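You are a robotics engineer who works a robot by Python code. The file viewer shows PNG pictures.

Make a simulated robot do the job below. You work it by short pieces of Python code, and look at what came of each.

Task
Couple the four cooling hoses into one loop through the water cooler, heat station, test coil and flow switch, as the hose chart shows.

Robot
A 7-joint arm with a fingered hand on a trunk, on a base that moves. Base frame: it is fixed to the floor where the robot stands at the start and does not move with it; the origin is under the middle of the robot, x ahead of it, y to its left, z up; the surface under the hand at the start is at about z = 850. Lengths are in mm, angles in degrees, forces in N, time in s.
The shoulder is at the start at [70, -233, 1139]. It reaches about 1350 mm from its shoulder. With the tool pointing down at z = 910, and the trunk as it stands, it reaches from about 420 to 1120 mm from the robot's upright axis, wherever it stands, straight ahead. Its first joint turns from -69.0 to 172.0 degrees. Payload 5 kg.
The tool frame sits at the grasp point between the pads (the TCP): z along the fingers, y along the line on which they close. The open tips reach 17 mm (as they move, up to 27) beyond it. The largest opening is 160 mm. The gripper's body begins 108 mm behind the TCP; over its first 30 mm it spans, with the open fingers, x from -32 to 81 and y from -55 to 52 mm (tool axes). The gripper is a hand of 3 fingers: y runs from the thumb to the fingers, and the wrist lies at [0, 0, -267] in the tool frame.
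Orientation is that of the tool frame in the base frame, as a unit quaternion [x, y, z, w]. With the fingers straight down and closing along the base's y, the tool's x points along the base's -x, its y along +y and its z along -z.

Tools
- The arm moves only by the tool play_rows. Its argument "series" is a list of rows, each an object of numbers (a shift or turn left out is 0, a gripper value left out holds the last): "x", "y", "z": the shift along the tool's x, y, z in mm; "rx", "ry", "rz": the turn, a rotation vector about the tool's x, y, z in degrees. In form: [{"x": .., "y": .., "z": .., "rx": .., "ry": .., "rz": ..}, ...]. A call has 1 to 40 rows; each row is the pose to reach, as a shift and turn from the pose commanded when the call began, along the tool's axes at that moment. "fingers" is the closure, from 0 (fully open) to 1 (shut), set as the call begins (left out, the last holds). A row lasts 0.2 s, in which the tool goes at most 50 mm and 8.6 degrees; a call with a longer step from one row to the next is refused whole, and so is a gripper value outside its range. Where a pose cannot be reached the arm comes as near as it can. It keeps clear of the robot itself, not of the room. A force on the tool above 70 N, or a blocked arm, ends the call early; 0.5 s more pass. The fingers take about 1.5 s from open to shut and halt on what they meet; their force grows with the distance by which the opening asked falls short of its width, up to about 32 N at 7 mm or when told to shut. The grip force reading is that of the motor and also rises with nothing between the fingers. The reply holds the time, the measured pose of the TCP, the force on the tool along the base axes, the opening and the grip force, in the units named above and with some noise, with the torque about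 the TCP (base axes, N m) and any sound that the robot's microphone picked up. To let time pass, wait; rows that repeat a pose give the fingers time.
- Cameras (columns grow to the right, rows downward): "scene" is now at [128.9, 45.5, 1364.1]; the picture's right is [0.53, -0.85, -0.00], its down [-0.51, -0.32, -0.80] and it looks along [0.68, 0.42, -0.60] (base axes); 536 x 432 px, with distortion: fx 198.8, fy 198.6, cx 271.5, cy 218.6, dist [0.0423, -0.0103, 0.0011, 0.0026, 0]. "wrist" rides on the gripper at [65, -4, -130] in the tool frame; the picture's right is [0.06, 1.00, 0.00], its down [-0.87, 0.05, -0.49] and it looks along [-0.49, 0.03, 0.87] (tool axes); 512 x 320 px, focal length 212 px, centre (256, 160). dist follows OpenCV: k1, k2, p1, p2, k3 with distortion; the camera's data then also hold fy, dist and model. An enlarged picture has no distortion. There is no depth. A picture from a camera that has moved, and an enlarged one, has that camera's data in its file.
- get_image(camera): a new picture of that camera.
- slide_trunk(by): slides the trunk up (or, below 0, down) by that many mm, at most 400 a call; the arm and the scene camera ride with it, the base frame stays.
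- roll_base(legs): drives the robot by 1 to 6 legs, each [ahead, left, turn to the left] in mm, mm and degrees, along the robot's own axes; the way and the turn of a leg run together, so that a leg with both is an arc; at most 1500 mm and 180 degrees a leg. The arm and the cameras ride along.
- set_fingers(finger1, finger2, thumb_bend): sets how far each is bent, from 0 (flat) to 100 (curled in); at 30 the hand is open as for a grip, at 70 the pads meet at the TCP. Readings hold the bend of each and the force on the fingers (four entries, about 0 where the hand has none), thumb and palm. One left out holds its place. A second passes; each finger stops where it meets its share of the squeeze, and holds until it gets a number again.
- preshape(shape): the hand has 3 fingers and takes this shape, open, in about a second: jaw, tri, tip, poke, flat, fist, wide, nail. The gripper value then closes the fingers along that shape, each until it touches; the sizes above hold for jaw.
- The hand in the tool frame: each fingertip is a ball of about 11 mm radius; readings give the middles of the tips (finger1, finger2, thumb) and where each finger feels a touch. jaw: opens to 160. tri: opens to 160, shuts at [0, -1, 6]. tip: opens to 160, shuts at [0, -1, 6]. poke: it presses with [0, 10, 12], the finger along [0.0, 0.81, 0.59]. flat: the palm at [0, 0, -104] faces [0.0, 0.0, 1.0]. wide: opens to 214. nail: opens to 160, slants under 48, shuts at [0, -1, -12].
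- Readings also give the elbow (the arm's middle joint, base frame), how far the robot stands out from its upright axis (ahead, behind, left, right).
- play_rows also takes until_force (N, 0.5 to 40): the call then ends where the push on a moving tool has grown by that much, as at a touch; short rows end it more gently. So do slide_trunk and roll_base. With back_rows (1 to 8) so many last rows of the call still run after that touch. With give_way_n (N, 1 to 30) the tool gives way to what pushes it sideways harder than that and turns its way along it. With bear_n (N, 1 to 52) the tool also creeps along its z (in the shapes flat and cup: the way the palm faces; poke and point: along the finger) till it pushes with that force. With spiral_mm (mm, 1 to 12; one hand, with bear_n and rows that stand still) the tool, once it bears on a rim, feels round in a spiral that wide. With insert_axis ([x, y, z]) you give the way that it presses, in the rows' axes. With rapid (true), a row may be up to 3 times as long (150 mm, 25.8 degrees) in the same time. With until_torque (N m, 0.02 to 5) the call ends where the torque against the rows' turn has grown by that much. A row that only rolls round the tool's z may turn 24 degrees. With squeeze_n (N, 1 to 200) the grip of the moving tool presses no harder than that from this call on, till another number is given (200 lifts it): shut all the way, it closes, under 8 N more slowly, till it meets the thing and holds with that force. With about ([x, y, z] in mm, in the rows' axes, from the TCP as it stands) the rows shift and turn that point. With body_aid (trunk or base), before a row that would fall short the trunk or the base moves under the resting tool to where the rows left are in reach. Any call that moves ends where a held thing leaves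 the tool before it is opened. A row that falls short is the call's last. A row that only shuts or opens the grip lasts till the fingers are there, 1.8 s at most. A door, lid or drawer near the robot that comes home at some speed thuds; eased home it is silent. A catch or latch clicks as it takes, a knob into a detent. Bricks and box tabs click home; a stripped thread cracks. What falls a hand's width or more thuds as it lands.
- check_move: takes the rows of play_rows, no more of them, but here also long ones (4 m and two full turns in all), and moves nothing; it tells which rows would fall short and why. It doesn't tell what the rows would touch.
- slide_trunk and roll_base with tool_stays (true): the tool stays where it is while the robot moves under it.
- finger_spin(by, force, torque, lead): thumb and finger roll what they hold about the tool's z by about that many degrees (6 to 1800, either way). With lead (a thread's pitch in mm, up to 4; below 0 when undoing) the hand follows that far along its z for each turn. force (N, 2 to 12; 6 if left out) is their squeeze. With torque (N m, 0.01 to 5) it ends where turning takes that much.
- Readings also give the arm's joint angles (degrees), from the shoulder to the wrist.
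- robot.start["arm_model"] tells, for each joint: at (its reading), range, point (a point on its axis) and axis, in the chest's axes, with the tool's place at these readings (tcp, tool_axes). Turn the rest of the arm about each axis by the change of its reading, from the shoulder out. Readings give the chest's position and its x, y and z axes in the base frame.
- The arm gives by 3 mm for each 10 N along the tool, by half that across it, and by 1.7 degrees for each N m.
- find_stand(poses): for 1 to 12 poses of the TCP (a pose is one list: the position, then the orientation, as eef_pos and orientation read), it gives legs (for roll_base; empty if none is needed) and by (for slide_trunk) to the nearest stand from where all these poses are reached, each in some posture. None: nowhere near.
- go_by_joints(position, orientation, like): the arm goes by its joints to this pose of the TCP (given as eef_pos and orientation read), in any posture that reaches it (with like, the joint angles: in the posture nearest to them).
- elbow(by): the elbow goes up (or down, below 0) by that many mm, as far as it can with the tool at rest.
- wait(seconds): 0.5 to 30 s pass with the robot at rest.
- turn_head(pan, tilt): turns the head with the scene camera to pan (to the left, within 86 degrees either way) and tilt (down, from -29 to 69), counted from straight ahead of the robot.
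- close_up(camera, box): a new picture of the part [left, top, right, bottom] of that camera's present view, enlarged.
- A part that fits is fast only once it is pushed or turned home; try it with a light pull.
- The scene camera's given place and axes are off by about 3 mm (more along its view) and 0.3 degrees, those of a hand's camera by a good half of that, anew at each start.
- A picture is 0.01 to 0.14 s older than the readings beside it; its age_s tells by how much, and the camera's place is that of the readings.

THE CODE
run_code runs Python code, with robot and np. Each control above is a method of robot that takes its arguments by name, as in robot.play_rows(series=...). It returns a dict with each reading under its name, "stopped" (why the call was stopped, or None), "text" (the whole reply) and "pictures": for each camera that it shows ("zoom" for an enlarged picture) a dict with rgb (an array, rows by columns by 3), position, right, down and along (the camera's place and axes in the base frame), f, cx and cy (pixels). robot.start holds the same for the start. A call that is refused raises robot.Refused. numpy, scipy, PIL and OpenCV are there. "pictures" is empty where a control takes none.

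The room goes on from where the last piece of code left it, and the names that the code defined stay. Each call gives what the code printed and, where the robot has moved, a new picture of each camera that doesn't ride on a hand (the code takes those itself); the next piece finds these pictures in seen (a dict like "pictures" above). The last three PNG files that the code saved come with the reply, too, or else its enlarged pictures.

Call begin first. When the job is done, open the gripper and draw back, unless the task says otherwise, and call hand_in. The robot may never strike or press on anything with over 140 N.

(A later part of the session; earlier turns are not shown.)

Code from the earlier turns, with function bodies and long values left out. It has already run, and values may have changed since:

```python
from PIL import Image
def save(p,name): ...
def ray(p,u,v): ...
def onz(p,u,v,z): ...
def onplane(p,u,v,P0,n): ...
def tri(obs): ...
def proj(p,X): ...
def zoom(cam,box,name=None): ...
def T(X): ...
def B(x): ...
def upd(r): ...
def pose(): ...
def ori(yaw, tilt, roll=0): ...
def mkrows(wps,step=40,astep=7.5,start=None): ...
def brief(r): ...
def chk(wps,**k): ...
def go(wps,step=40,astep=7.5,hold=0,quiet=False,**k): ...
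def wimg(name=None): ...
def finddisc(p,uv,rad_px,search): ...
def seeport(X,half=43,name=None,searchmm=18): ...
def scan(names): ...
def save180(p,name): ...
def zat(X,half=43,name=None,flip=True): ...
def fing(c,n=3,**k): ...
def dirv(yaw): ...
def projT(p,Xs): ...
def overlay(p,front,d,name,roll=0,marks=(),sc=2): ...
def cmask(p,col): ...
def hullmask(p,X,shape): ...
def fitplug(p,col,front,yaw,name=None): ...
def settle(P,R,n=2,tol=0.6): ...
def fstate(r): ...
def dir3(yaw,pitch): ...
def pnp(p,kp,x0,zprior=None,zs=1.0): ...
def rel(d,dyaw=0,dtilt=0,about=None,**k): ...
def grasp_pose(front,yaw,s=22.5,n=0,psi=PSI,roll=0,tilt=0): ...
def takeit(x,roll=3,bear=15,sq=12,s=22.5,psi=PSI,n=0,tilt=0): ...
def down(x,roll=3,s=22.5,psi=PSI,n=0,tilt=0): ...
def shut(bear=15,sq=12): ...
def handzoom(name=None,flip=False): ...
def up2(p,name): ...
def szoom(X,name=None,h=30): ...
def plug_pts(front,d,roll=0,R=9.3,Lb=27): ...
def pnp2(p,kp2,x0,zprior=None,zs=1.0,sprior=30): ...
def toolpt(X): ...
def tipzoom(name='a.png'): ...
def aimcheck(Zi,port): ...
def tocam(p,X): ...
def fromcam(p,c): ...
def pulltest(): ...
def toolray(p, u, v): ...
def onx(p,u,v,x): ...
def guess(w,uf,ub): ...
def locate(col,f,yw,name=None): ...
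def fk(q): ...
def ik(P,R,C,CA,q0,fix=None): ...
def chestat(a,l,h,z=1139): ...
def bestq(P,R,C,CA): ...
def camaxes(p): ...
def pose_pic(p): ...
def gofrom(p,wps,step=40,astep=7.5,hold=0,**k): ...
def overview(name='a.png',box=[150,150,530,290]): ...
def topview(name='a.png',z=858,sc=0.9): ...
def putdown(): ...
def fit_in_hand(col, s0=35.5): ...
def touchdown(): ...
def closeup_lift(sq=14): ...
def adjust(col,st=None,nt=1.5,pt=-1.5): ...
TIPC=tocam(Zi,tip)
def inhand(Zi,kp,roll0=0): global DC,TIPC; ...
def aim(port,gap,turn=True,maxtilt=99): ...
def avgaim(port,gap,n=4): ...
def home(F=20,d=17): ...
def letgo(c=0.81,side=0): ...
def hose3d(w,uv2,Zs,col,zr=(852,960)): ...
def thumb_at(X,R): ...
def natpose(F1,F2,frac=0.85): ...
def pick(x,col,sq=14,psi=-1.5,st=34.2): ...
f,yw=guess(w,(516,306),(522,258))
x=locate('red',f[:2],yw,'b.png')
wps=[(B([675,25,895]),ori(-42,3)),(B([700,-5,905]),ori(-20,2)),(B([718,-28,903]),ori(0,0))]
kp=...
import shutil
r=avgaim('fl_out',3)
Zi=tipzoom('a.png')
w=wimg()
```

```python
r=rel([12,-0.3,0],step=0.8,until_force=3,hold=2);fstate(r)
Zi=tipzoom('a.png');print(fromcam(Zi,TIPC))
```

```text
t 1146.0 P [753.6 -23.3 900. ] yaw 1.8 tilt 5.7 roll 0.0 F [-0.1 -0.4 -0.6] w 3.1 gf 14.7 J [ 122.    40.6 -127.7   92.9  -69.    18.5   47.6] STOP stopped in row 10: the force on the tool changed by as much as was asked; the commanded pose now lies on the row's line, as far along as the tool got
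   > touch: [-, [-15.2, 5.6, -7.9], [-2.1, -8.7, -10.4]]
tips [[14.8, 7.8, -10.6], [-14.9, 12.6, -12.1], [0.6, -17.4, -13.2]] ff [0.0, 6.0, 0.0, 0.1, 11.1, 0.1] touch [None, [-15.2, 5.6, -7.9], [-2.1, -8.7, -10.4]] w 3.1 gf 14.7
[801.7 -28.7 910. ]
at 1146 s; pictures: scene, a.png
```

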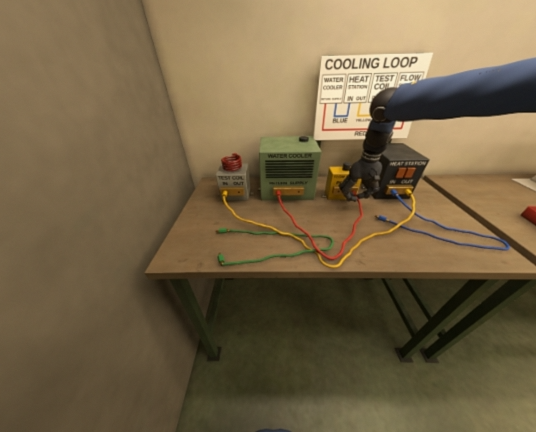

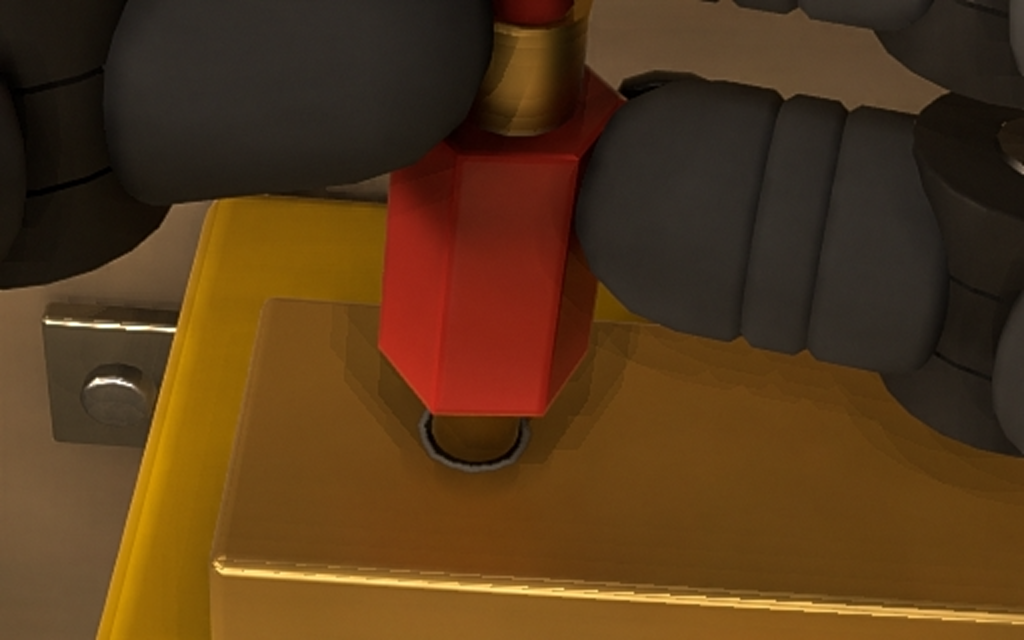

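```python
r=home(d=21)
```

```text
t 1151.0 P [763.6 -24.4 901.1] yaw 1.9 tilt 5.4 roll -0.0 F [-6.   1.3  1.5] w 2.4 gf 4.8 J [ 121.3   39.7 -127.5   90.6  -69.3   19.3   46.2] STOP stopped in row 22: the force on the tool changed by as much as was asked; the commanded pose now lies on the row's line, as far along as the tool got
   > touch: [-, [-14.6, 4.8, -8.0], [-3.3, -9.5, -9.0]]
   > heard: snap
tips [[15.0, 9.5, -9.6], [-15.3, 13.2, -11.8], [0.6, -17.4, -13.2]] ff [0.0, 5.0, 0.0, 0.0, 8.4, 0.0] touch [None, [-14.6, 4.8, -8.0], [-3.3, -9.5, -9.0]] w 2.4 gf 4.8
[813.4 -28.  909.7]
at 1151 s; pictures: scene, a.png
```

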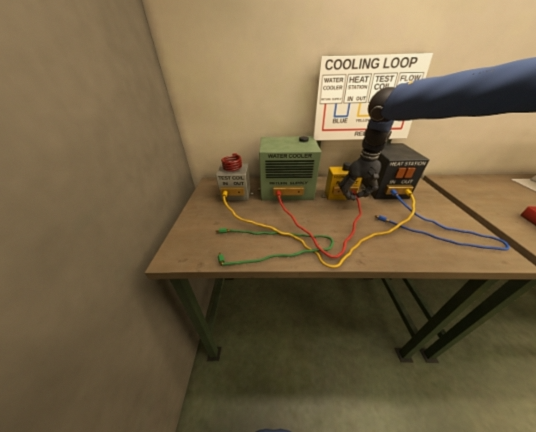

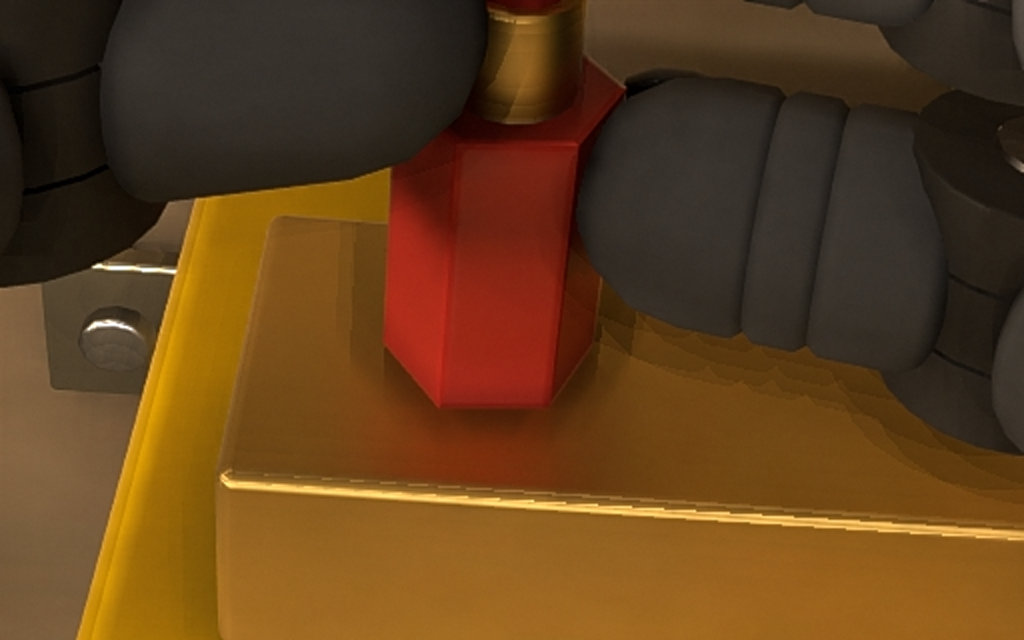

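```python
r=letgo()
r=go([(B([690,-90,985]),ori(25,0)),(B([664,-130,935]),ori(57,0))],step=15,astep=5,hold=2)
w=wimg();up2(w,'a.png');topview('b.png')
```

```text
f0 [ 2.2 -0.8  2.3] [763.6 -23.6 899.7]
f1 [ 3.6 -0.2  2.2] [763.4 -23.4 899.8]
t 1157.0 P [763.2 -23.  900. ] yaw 2.0 tilt 5.1 roll 0.3 F [-0.3 -0.2  0.8] w 29.7 gf 0.1 J [ 121.3   39.7 -127.4   90.7  -69.4   19.4   46.1]  
t 1158.9 P [759.1 -23.9 925.2] yaw 2.0 tilt 5.1 roll 0.3 F [0.1 0.5 0.2] w 29.7 gf 0.0 J [ 122.8   39.8 -126.8   90.8  -71.2   20.5   45.7]  
t 1160.5 P [743.7 -23.1 976.3] yaw 2.0 tilt 5.1 roll 0.3 F [-0.4  0.1 -0.1] w 29.7 gf 0.1 J [ 126.7   40.2 -126.2   92.   -74.3   22.9   45.5]  
t 1163.8 P [ 665.5 -129.5  934.4] yaw 56.8 tilt -0.1 roll -0.3 F [ 0.1 -0.7 -0.5] w 29.7 gf 0.1 J [ 132.8   47.8 -137.5   98.   -73.1   24.4  -14.6]
at 1164 s; pictures: scene, c.png, a.png, b.png
```

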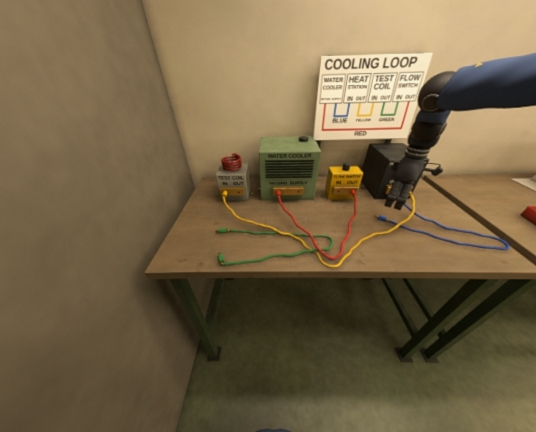

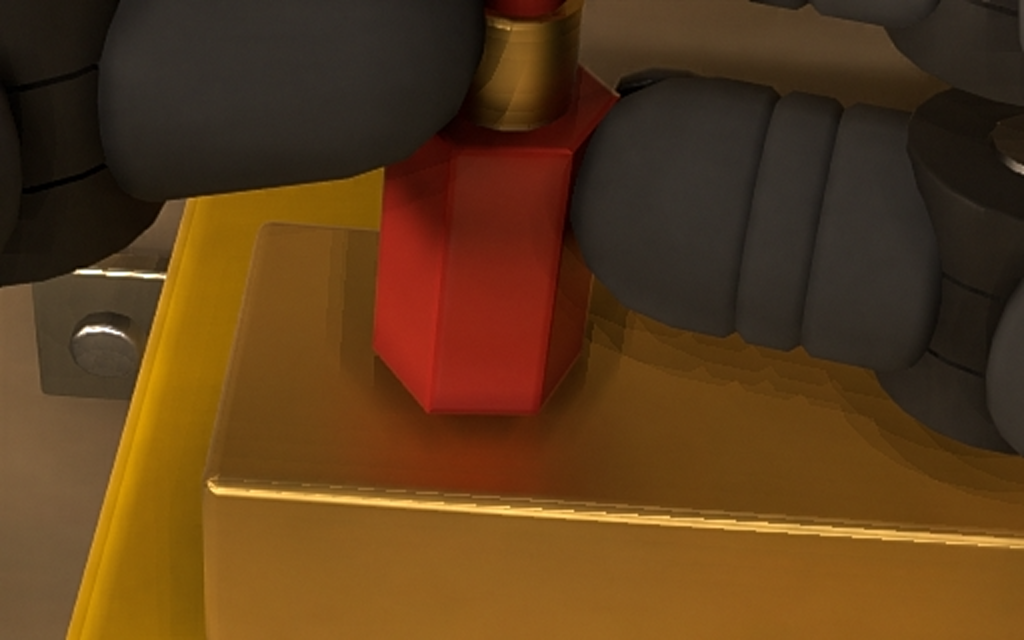

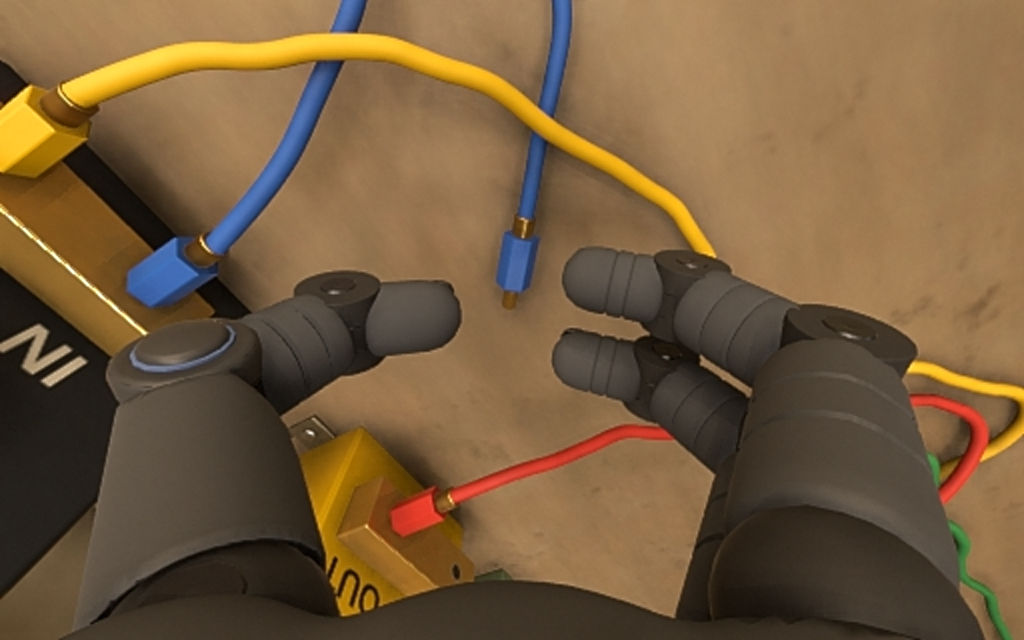

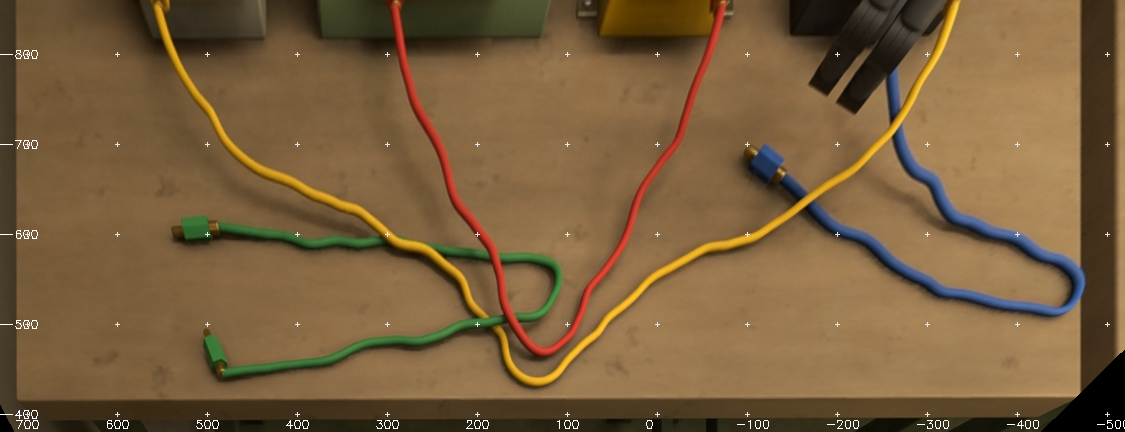

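```python
f,yw=guess(w,(513,290),(520,238));print(f,yw)
x=locate('blue',f[:2],yw,'b.png')
r=pick(x,'blue',st=34.5)
```

```text
[ 681.2 -103.7  860.3] 53.57667531713025
blue [ 679.7 -106.8   50.3]
t 1167.5 P [ 656.  -130.6  854.7] yaw 49.2 tilt -0.2 roll 0.5 F [ 0.2 -0.1  0.3] w 29.7 gf 0.1 J [ 124.9   51.1 -133.7   99.6  -71.8   18.3   -5.9]  
t 1169.8 P [ 654.6 -130.5  849.1] yaw 49.0 tilt -0.1 roll 0.2 F [-1.  -1.3  5.2] w 30.4 gf 0.2 J [ 124.4   51.2 -133.6   99.7  -71.5   17.8   -5.7]  
   > touch: [[12.8, 19.0, -0.6], [-16.7, 19.5, -0.8], [0.3, -26.8, -2.2]]
in hand: s 33.9 n 3.0 psi -1.9
t 1173.1 P [ 656.3 -131.   848.4] yaw 49.0 tilt -0.1 roll 0.4 F [-2.6 -0.4  6. ] w 30.8 gf 0.0 J [ 124.2   51.3 -133.4   99.4  -71.6   17.9   -6.1]  
   > touch: [[12.8, 19.4, -1.1], [-17.5, 19.3, -1.1], [0.1, -27.4, -1.3]]
in hand: s 34.6 n 1.5 psi -1.4
tips [[14.9, 6.8, -11.9], [-14.9, 16.3, -12.1], [0.1, -20.4, -14.0]] ff [2.8, 2.6, 0.1, 0.0, 6.4, 0.0] touch [[14.7, 6.9, -1.8], [-15.5, 9.6, -6.2], [0.3, -14.2, -8.0]] w 7.9 gf 5.7
t 1177.8 P [ 655.6 -132.4  857. ] yaw 49.0 tilt -0.2 roll 0.3 F [ 1.1  0.1 -0.8] w 6.1 gf 4.9 J [ 124.8   51.3 -133.1   99.4  -72.5   18.3   -6.3]  
   > touch: [-, [-16.4, 6.0, -7.1], [0.0, -10.1, -10.9]]
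tips [[15.3, 7.0, -10.4], [-14.8, 15.2, -11.7], [-0.4, -18.4, -13.1]] ff [0.0, 1.5, 0.1, 0.0, 3.5, 0.0] touch [None, [-16.4, 6.0, -7.1], [0.0, -10.1, -10.9]] w 6.1 gf 4.9
tips [[15.3, 7.0, -10.4], [-15.3, 14.0, -12.1], [-0.8, -17.1, -12.7]] ff [0.0, 5.3, 0.1, 0.0, 10.0, 0.1] touch [None, [-14.9, 6.1, -7.9], [-1.3, -8.5, -9.9]] w 2.8 gf 14.4
at 1181 s; pictures: scene, b.png, a.png
```

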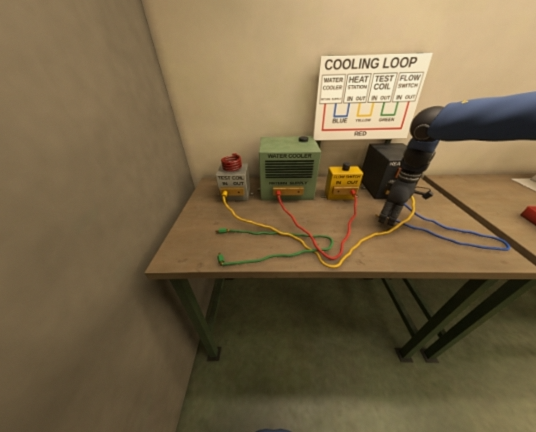

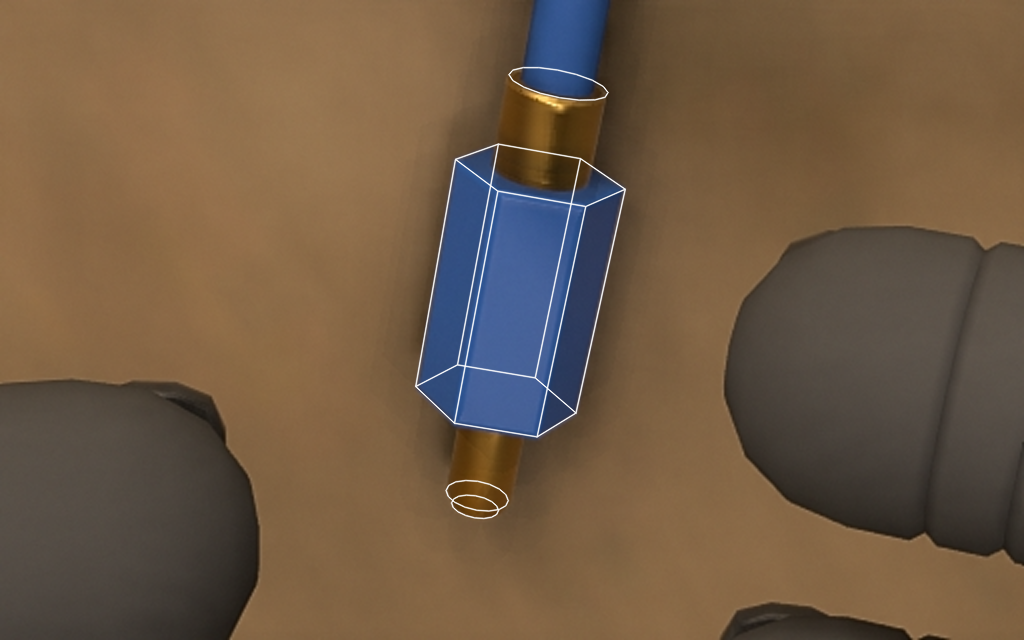

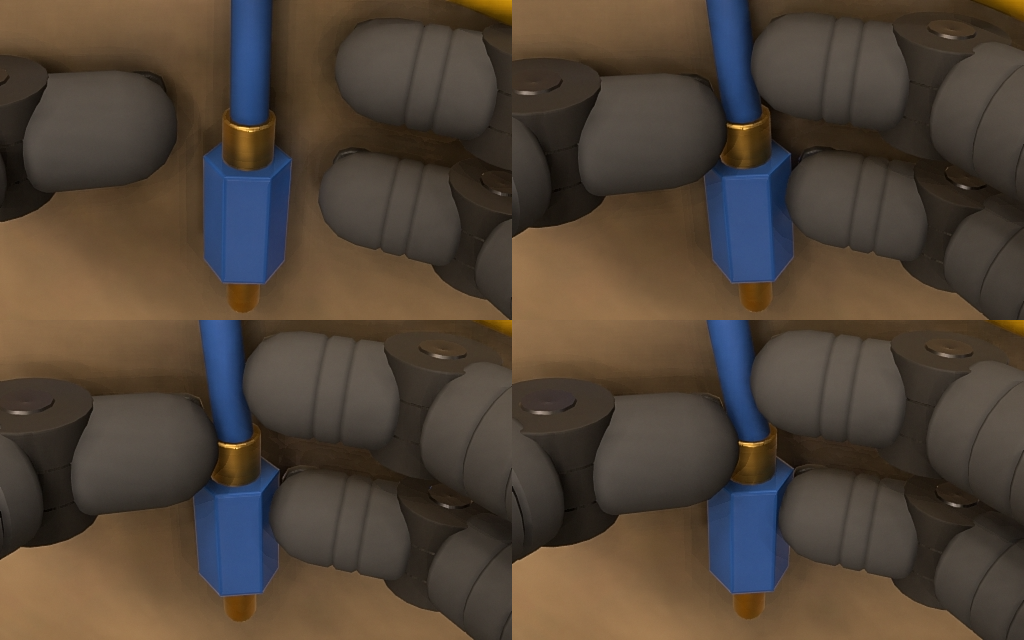

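```python
wps=[(B([668,-105,890]),ori(54,8)),(B([678,-50,928]),ori(60,12)),(B([682,50,932]),ori(62,10))]
r=go(wps,step=6,astep=2.5,hold=1,until_force=4);fstate(r)
Image.fromarray(handzoom()['rgb']).save('a.png');topview('b.png')
```

```text
t 1189.9 P [681.9  48.4 933. ] yaw 61.9 tilt 10.5 roll -0.1 F [ 0.1 -1.3 -0.2] w 2.6 gf 13.5 J [ 125.2   45.  -123.9  104.3  -65.5   21.9   -3.2]  
   > touch: [-, [-15.1, 6.1, -8.0], [-1.4, -8.8, -10.1]]
tips [[15.3, 7.0, -10.4], [-15.3, 14.0, -12.1], [-0.8, -17.1, -12.7]] ff [0.0, 5.2, 0.0, 0.2, 10.2, 0.1] touch [None, [-15.1, 6.1, -8.0], [-1.4, -8.8, -10.1]] w 2.6 gf 13.5
at 1190 s; pictures: scene, a.png, b.png
```

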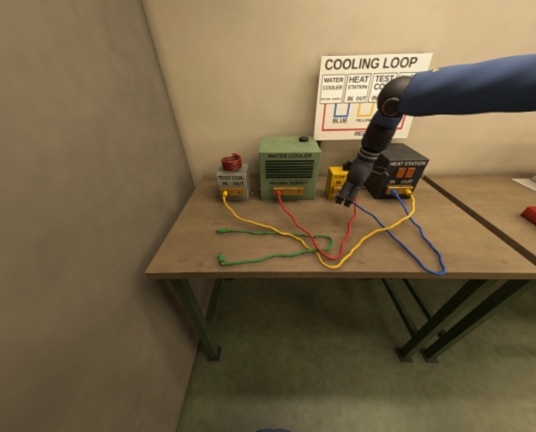

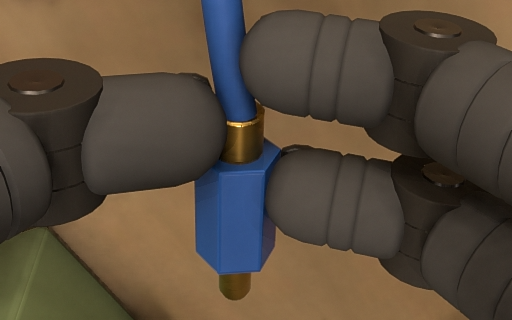

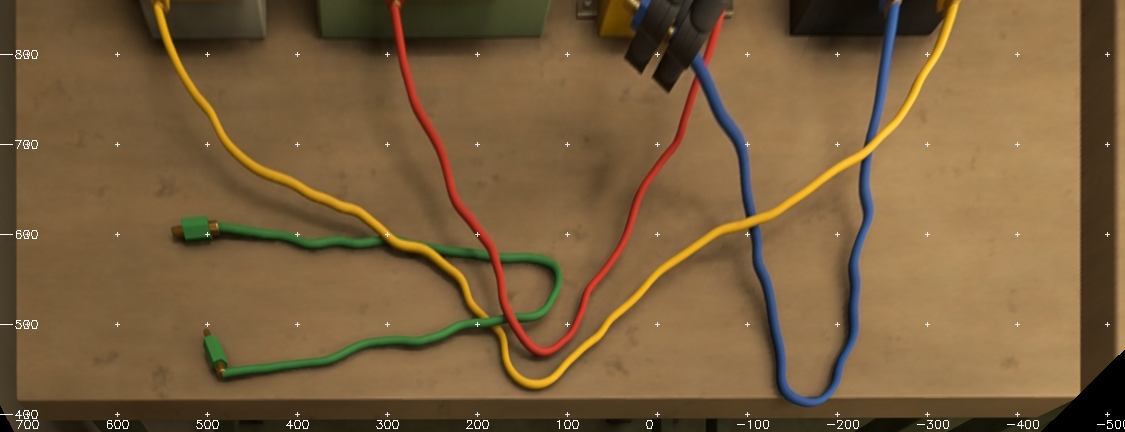

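```python
wps=[(B([695,130,925]),ori(42,6)),(B([712,190,915]),ori(18,2)),(B([718,207,905]),ori(0,0))]
r=go(wps,step=6,astep=2.5,hold=2,until_force=4);fstate(r)
Zi=tipzoom('a.png');w=wimg();up2(w,'b.png');topview('c.png')
```

```text
t 1197.9 P [719.3 207.9 904.9] yaw -0.1 tilt -0.0 roll -0.1 F [-0.  -0.4 -0.3] w 2.1 gf 14.2 J [ 117.8   24.7 -118.9   93.9  -72.    23.5   66.8]  
   > touch: [-, [-15.1, 5.7, -7.8], [-1.3, -9.5, -10.2]]
tips [[15.1, 5.9, -11.1], [-15.3, 14.0, -12.1], [-0.8, -17.1, -12.7]] ff [0.0, 5.9, 0.0, 0.0, 11.0, 0.1] touch [None, [-15.1, 5.7, -7.8], [-1.3, -9.5, -10.2]] w 2.1 gf 14.2
at 1198 s; pictures: scene, a.png, b.png, c.png
```

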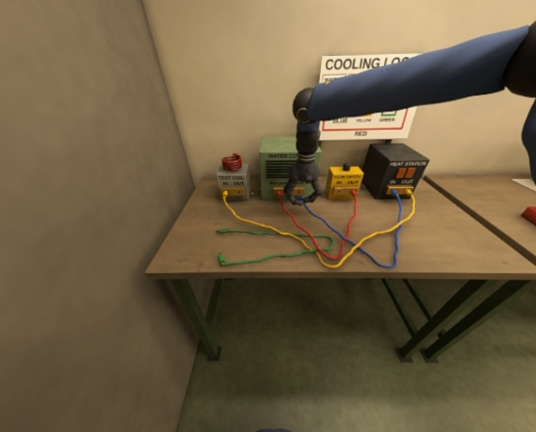

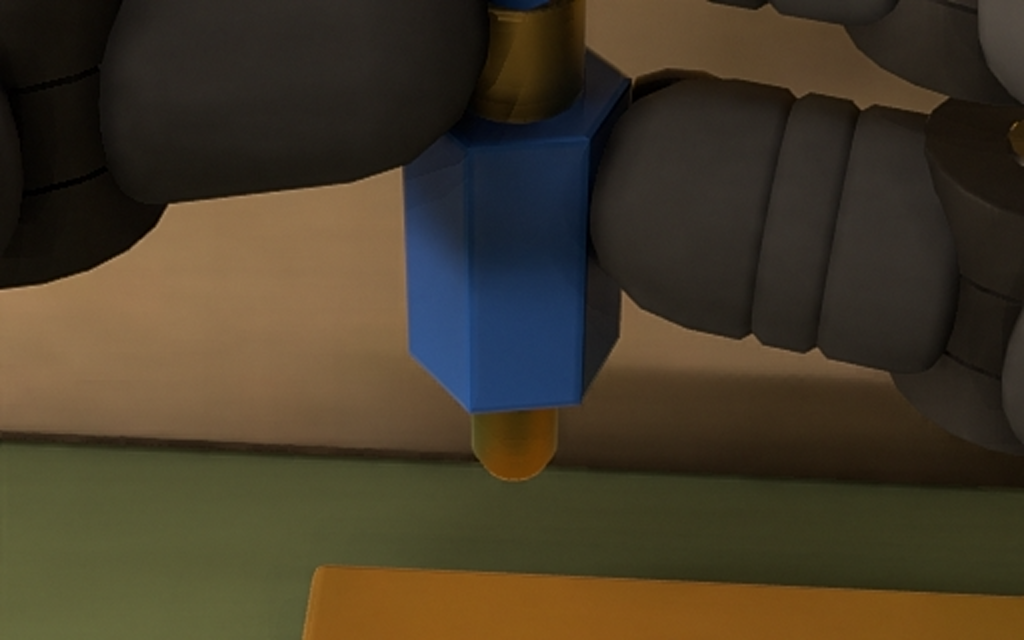

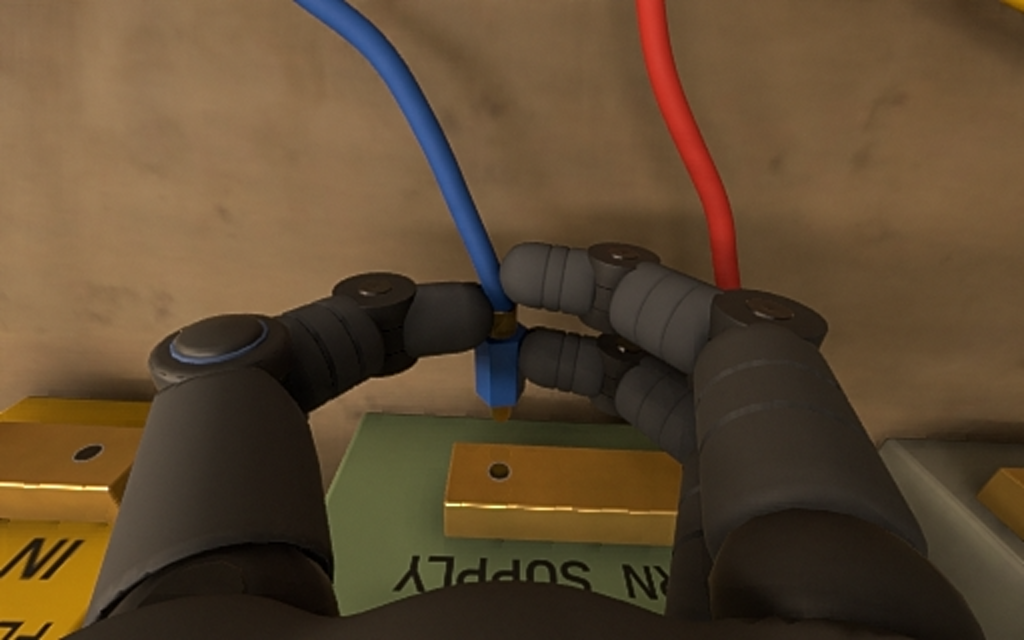

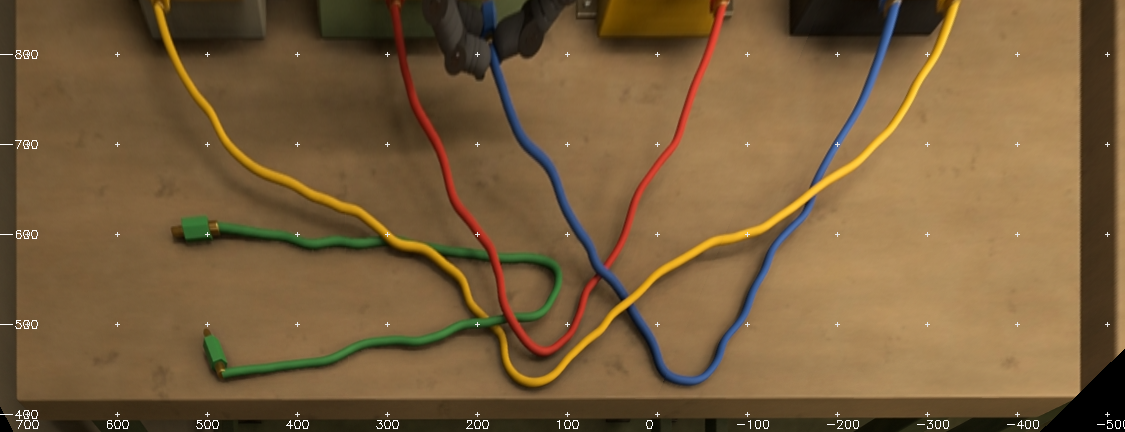

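```python
kp={('b',2):(469,147),('b',1):(588,137),('b',0):(632,78),('f',2):(471,412),('f',1):(581,403),('f',0):(620,334),('f',3):(409,352),('t',4):(515,480)}
xi,tip=inhand(Zi,kp,0)
shutil.copy('a.png','c.png')
r=aim('sup',9)
r=avgaim('sup',3)
Zi=tipzoom('a.png');w=wimg();up2(w,'b.png')
```

```text
[754.3 204.7 912.8   2.4  -2.3  -8.2] 0.42 tip [768.2 205.3 912.2] grip dz 6.4
[752.9 204.7 914.3   2.5  -3.2  -8.2] 0.76 tip [766.9 205.3 913.6] grip dz 8.4
hole [800.2 206.1 910.9] tip [767.8 205.3 912.6] yaw 2.4 pitch -2.6 move [23.4  0.8 -2.5]
t 1199.6 P [742.3 211.1 899.1] yaw -2.5 tilt 2.8 roll -0.2 F [ 1.  -0.2 -0.8] w 2.1 gf 14.6 J [ 117.3   23.7 -119.4   91.9  -70.7   21.4   68.5]  
   > touch: [-, [-15.2, 6.2, -7.9], [-0.8, -8.8, -9.5]]
[800.2 206.2 909. ] [791.6 206.3 908.1]
[800.2 206.2 909.4] [791.6 207.2 908.3]
[800.2 206.4 909.6] [791.5 206.4 908. ]
[800.2 207.3 909.2] [791.1 207.4 908.4]
mean hole [800.2 206.5 909.3] move [ 5.7 -0.3  1.1]
t 1204.3 P [747.3 212.  901.4] yaw -2.5 tilt 2.5 roll -0.2 F [-0.2 -0.6 -0.5] w 2.1 gf 13.9 J [ 117.1   23.5 -119.3   90.9  -71.    21.6   67.9]  
   > touch: [-, [-14.4, 6.2, -8.0], [-1.3, -9.1, -10.1]]
at 1204 s; pictures: scene, c.png, a.png, b.png
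```

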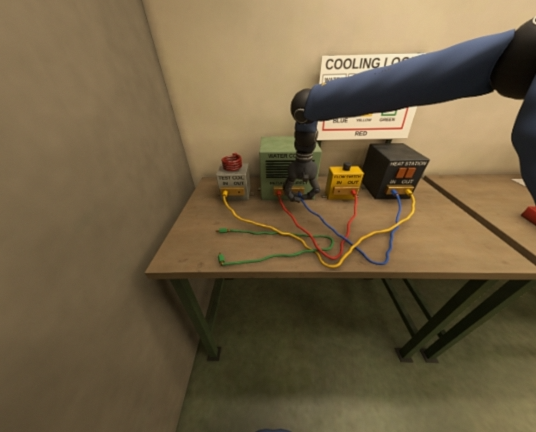

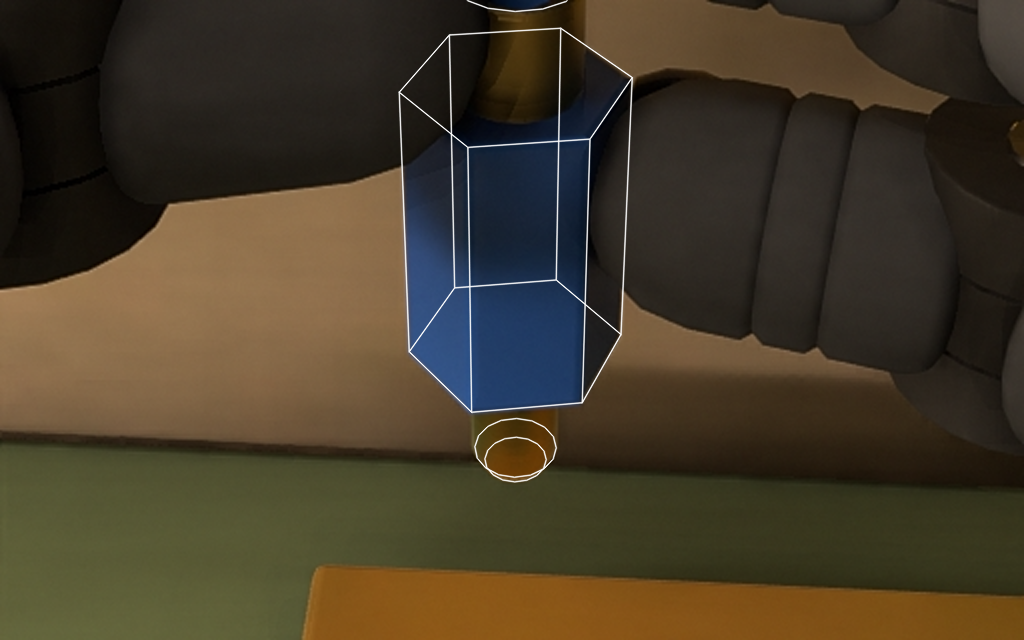

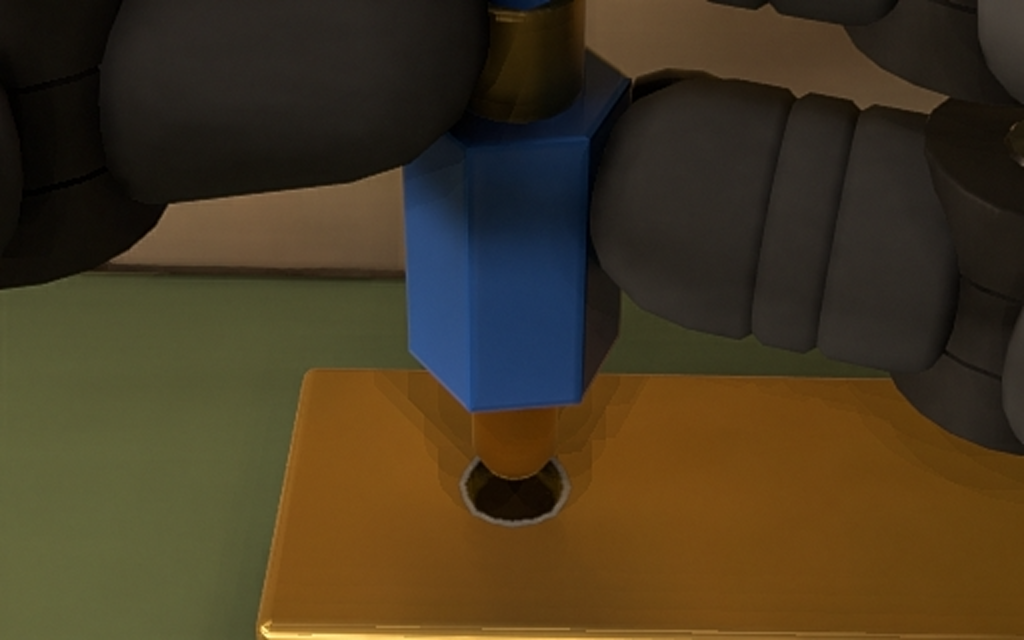

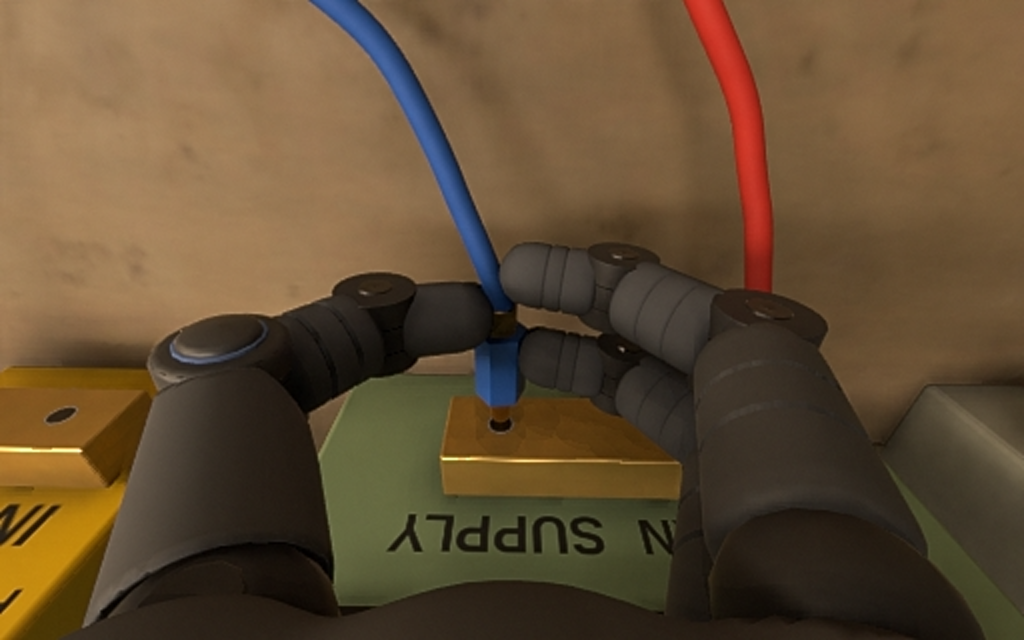

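```python
r=rel([12,0,0],step=0.8,until_force=3,hold=2);fstate(r)
Zi=tipzoom('a.png');print(fromcam(Zi,TIPC))
```

```text
t 1206.7 P [752.7 211.3 900. ] yaw -2.6 tilt 2.6 roll -0.2 F [-0.4 -1.2  0.5] w 2.0 gf 10.3 J [ 116.9   23.1 -119.4   89.9  -71.    21.7   67.3] STOP stopped in row 9: the force on the tool changed by as much as was asked; the commanded pose now lies on the row's line, as far along as the tool got
   > touch: [-, [-16.4, 6.0, -9.3], [-2.2, -9.4, -9.5]]
tips [[14.9, 6.4, -10.1], [-15.3, 14.0, -12.1], [-0.8, -17.1, -12.7]] ff [0.0, 5.0, 0.0, 0.0, 10.7, 0.0] touch [None, [-16.4, 6.0, -9.3], [-2.2, -9.4, -9.5]] w 2.0 gf 10.3
[804.2 207.2 909.2]
at 1207 s; pictures: scene, a.png
```

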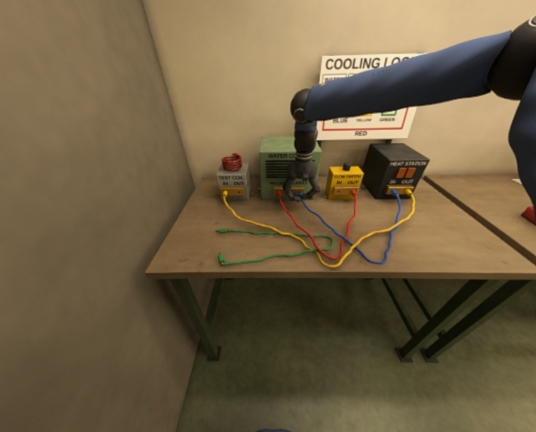

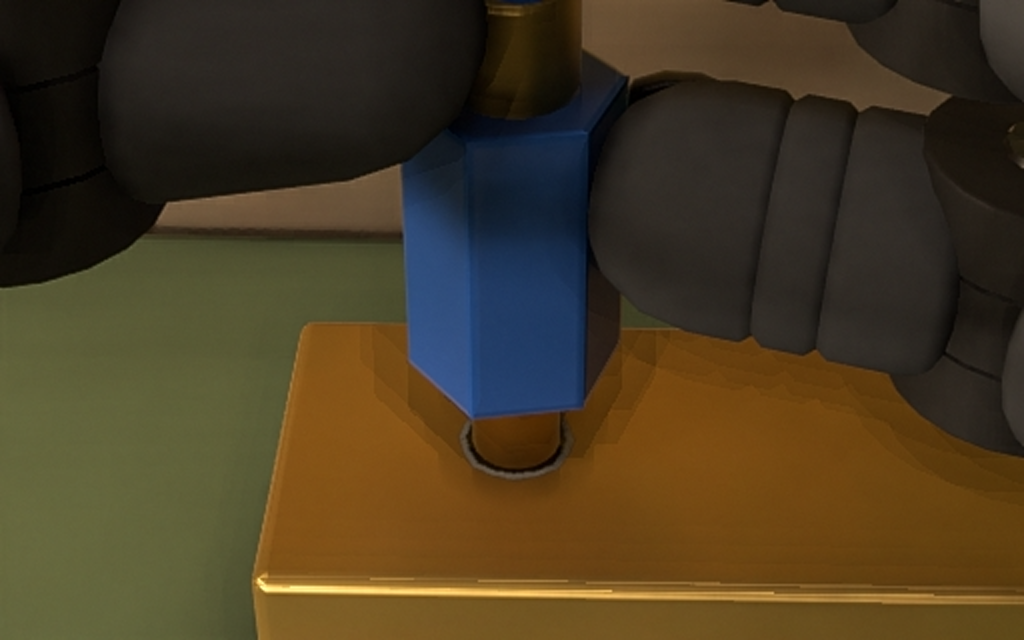

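```python
r=rel([0,0,0.7],step=1,hold=1,quiet=True)
r=home(d=21)
```

```text
t 1212.3 P [764.  211.2 901.4] yaw -2.7 tilt 2.7 roll -0.1 F [-3.3 -1.7  3.5] w 1.0 gf 13.9 J [ 116.4   22.5 -119.4   88.   -71.3   22.    66.1] STOP stopped in row 23: the force on the tool changed by as much as was asked; the commanded pose now lies on the row's line, as far along as the tool got
   > touch: [-, [-14.6, 5.1, -9.3], [-3.4, -10.5, -10.1]]
   > heard: snap
tips [[15.5, 5.9, -9.6], [-14.7, 12.6, -12.8], [0.6, -16.1, -12.9]] ff [0.0, 7.6, 0.0, 0.0, 16.1, 0.1] touch [None, [-14.6, 5.1, -9.3], [-3.4, -10.5, -10.1]] w 1.0 gf 13.9
[813.2 208.  909.9]
at 1212 s; pictures: scene, a.png
```

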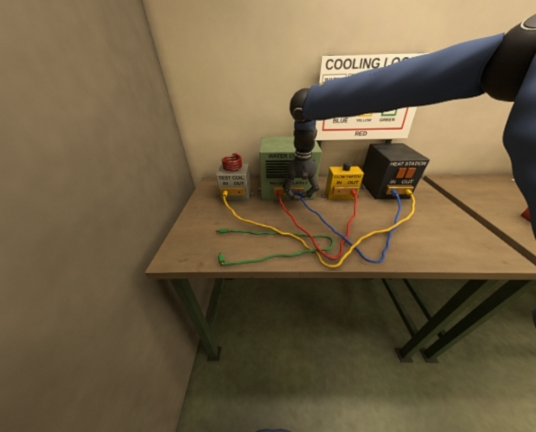

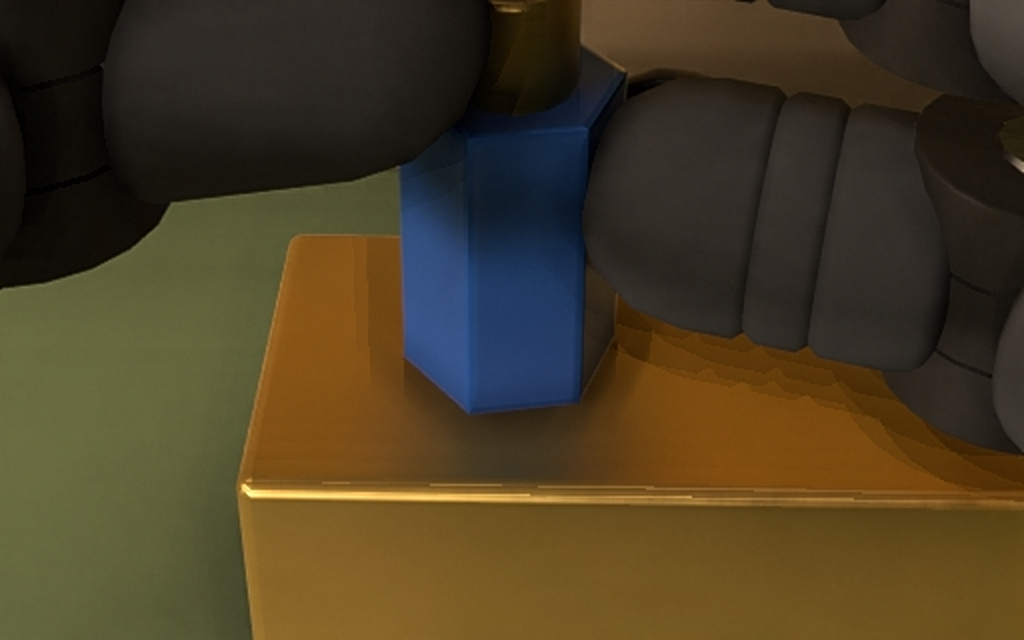

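```python
r=letgo(0.85,side=-1)
r=go([(B([680,150,1020]),ori(0,0)),(B([600,-60,1050]),ori(0,0))],step=30,astep=5,hold=2)
topview('b.png');szoom(np.array([540,220,860]),'a.png',70)
```

```text
f0 [ 3.2 -0.9  1.5] [763.7 211.2 901.6]
f1 [ 9.6 -1.   0.8] [763.6 212.9 902.2]
t 1218.8 P [764.4 211.4 902.7] yaw -2.6 tilt 2.4 roll -0.2 F [ 0.3 -0.6  0.4] w 24.7 gf 0.1 J [ 116.5   22.5 -119.3   88.   -71.5   22.2   66.1]  
t 1220.6 P [761.1 211.1 926.8] yaw -2.6 tilt 2.4 roll -0.2 F [-0.2 -0.2  0.2] w 24.7 gf 0.1 J [ 117.9   22.8 -118.5   88.1  -73.    23.3   65.6]  
t 1222.0 P [744.5 211.2 975.5] yaw -2.6 tilt 2.6 roll -0.2 F [-0.2  0.5  0.2] w 24.7 gf 0.1 J [ 123.4   22.4 -121.    90.1  -72.1   27.8   67. ]  
t 1225.3 P [ 602.7  -58.7 1052.5] yaw 0.2 tilt -0.1 roll 0.0 F [ 0.4  0.4 -0.3] w 24.7 gf 0.0 J [ 142.6   46.3 -133.5  106.   -79.8   31.7   49. ]
at 1225 s; pictures: scene, c.png, b.png, a.png
```

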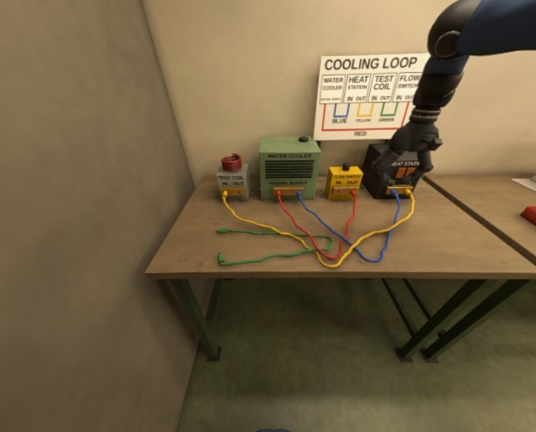

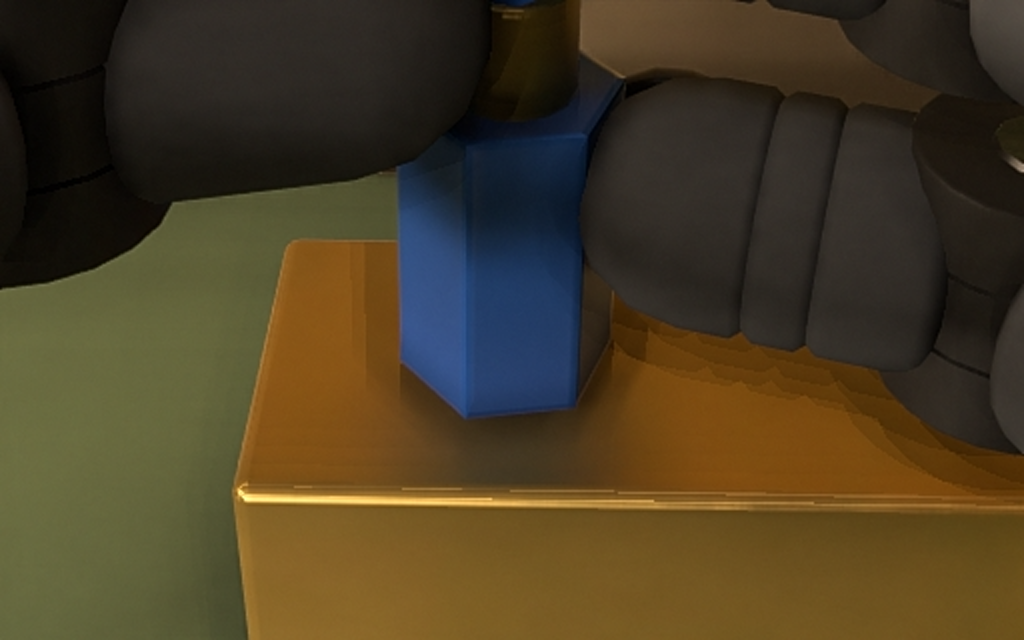

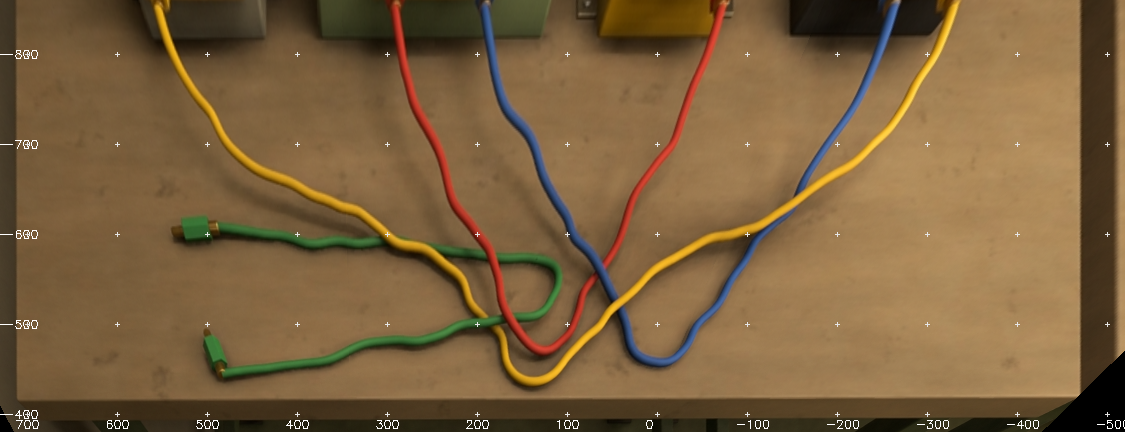

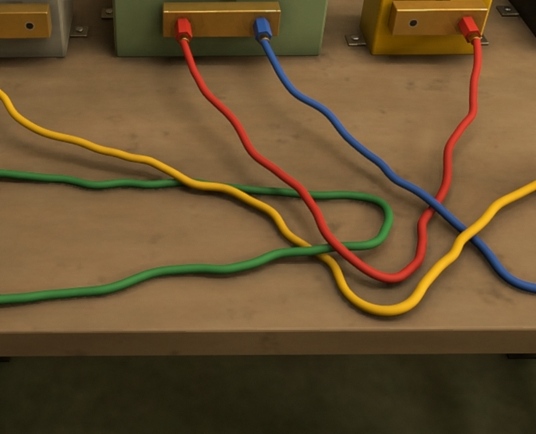

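```python
r=fing(0.85,2,squeeze_n=5)
wps=[(B([540,200,1030]),ori(45,0)),(B([460,400,930]),ori(97,0))]
print(chk(wps)['text'])
r=go(wps,step=30,astep=6,hold=2)
w=wimg();up2(w,'a.png')
UP=[([455,510,880],97,0),([500,450,1050],95,30),([580,330,1250],90,50),([630,270,1450],90,55),([640,260,1660],90,60)]
print(chk([(B(p),ori(y,t)) for p,y,t in UP])['text'])
```

```text
14 every row is in reach
fingertips at the last pose, as now bent (base frame): [[273.0, 512.0, 940.0], [260.0, 539.0, 940.0], [308.0, 547.0, 941.0]]
every row is in reach
fingertips at the last pose, as now bent (base frame): [[273.0, 512.0, 940.0], [260.0, 539.0, 940.0], [308.0, 547.0, 941.0]]
t 1230.1 P [458.9 398.3 928.4] yaw 97.0 tilt 0.1 roll 0.1 F [ 0.6 -1.  -0.2] w 24.7 gf 0.0 J [ 129.9   12.2 -115.5  122.   -55.9   24.9   11.6]  
28 every row is in reach
fingertips at the last pose, as now bent (base frame): [[488.0, 448.0, 1653.0], [484.0, 463.0, 1679.0], [530.0, 471.0, 1667.0]]
every row is in reach
fingertips at the last pose, as now bent (base frame): [[488.0, 448.0, 1653.0], [484.0, 463.0, 1679.0], [530.0, 471.0, 1667.0]]
at 1230 s; pictures: scene, a.png
```

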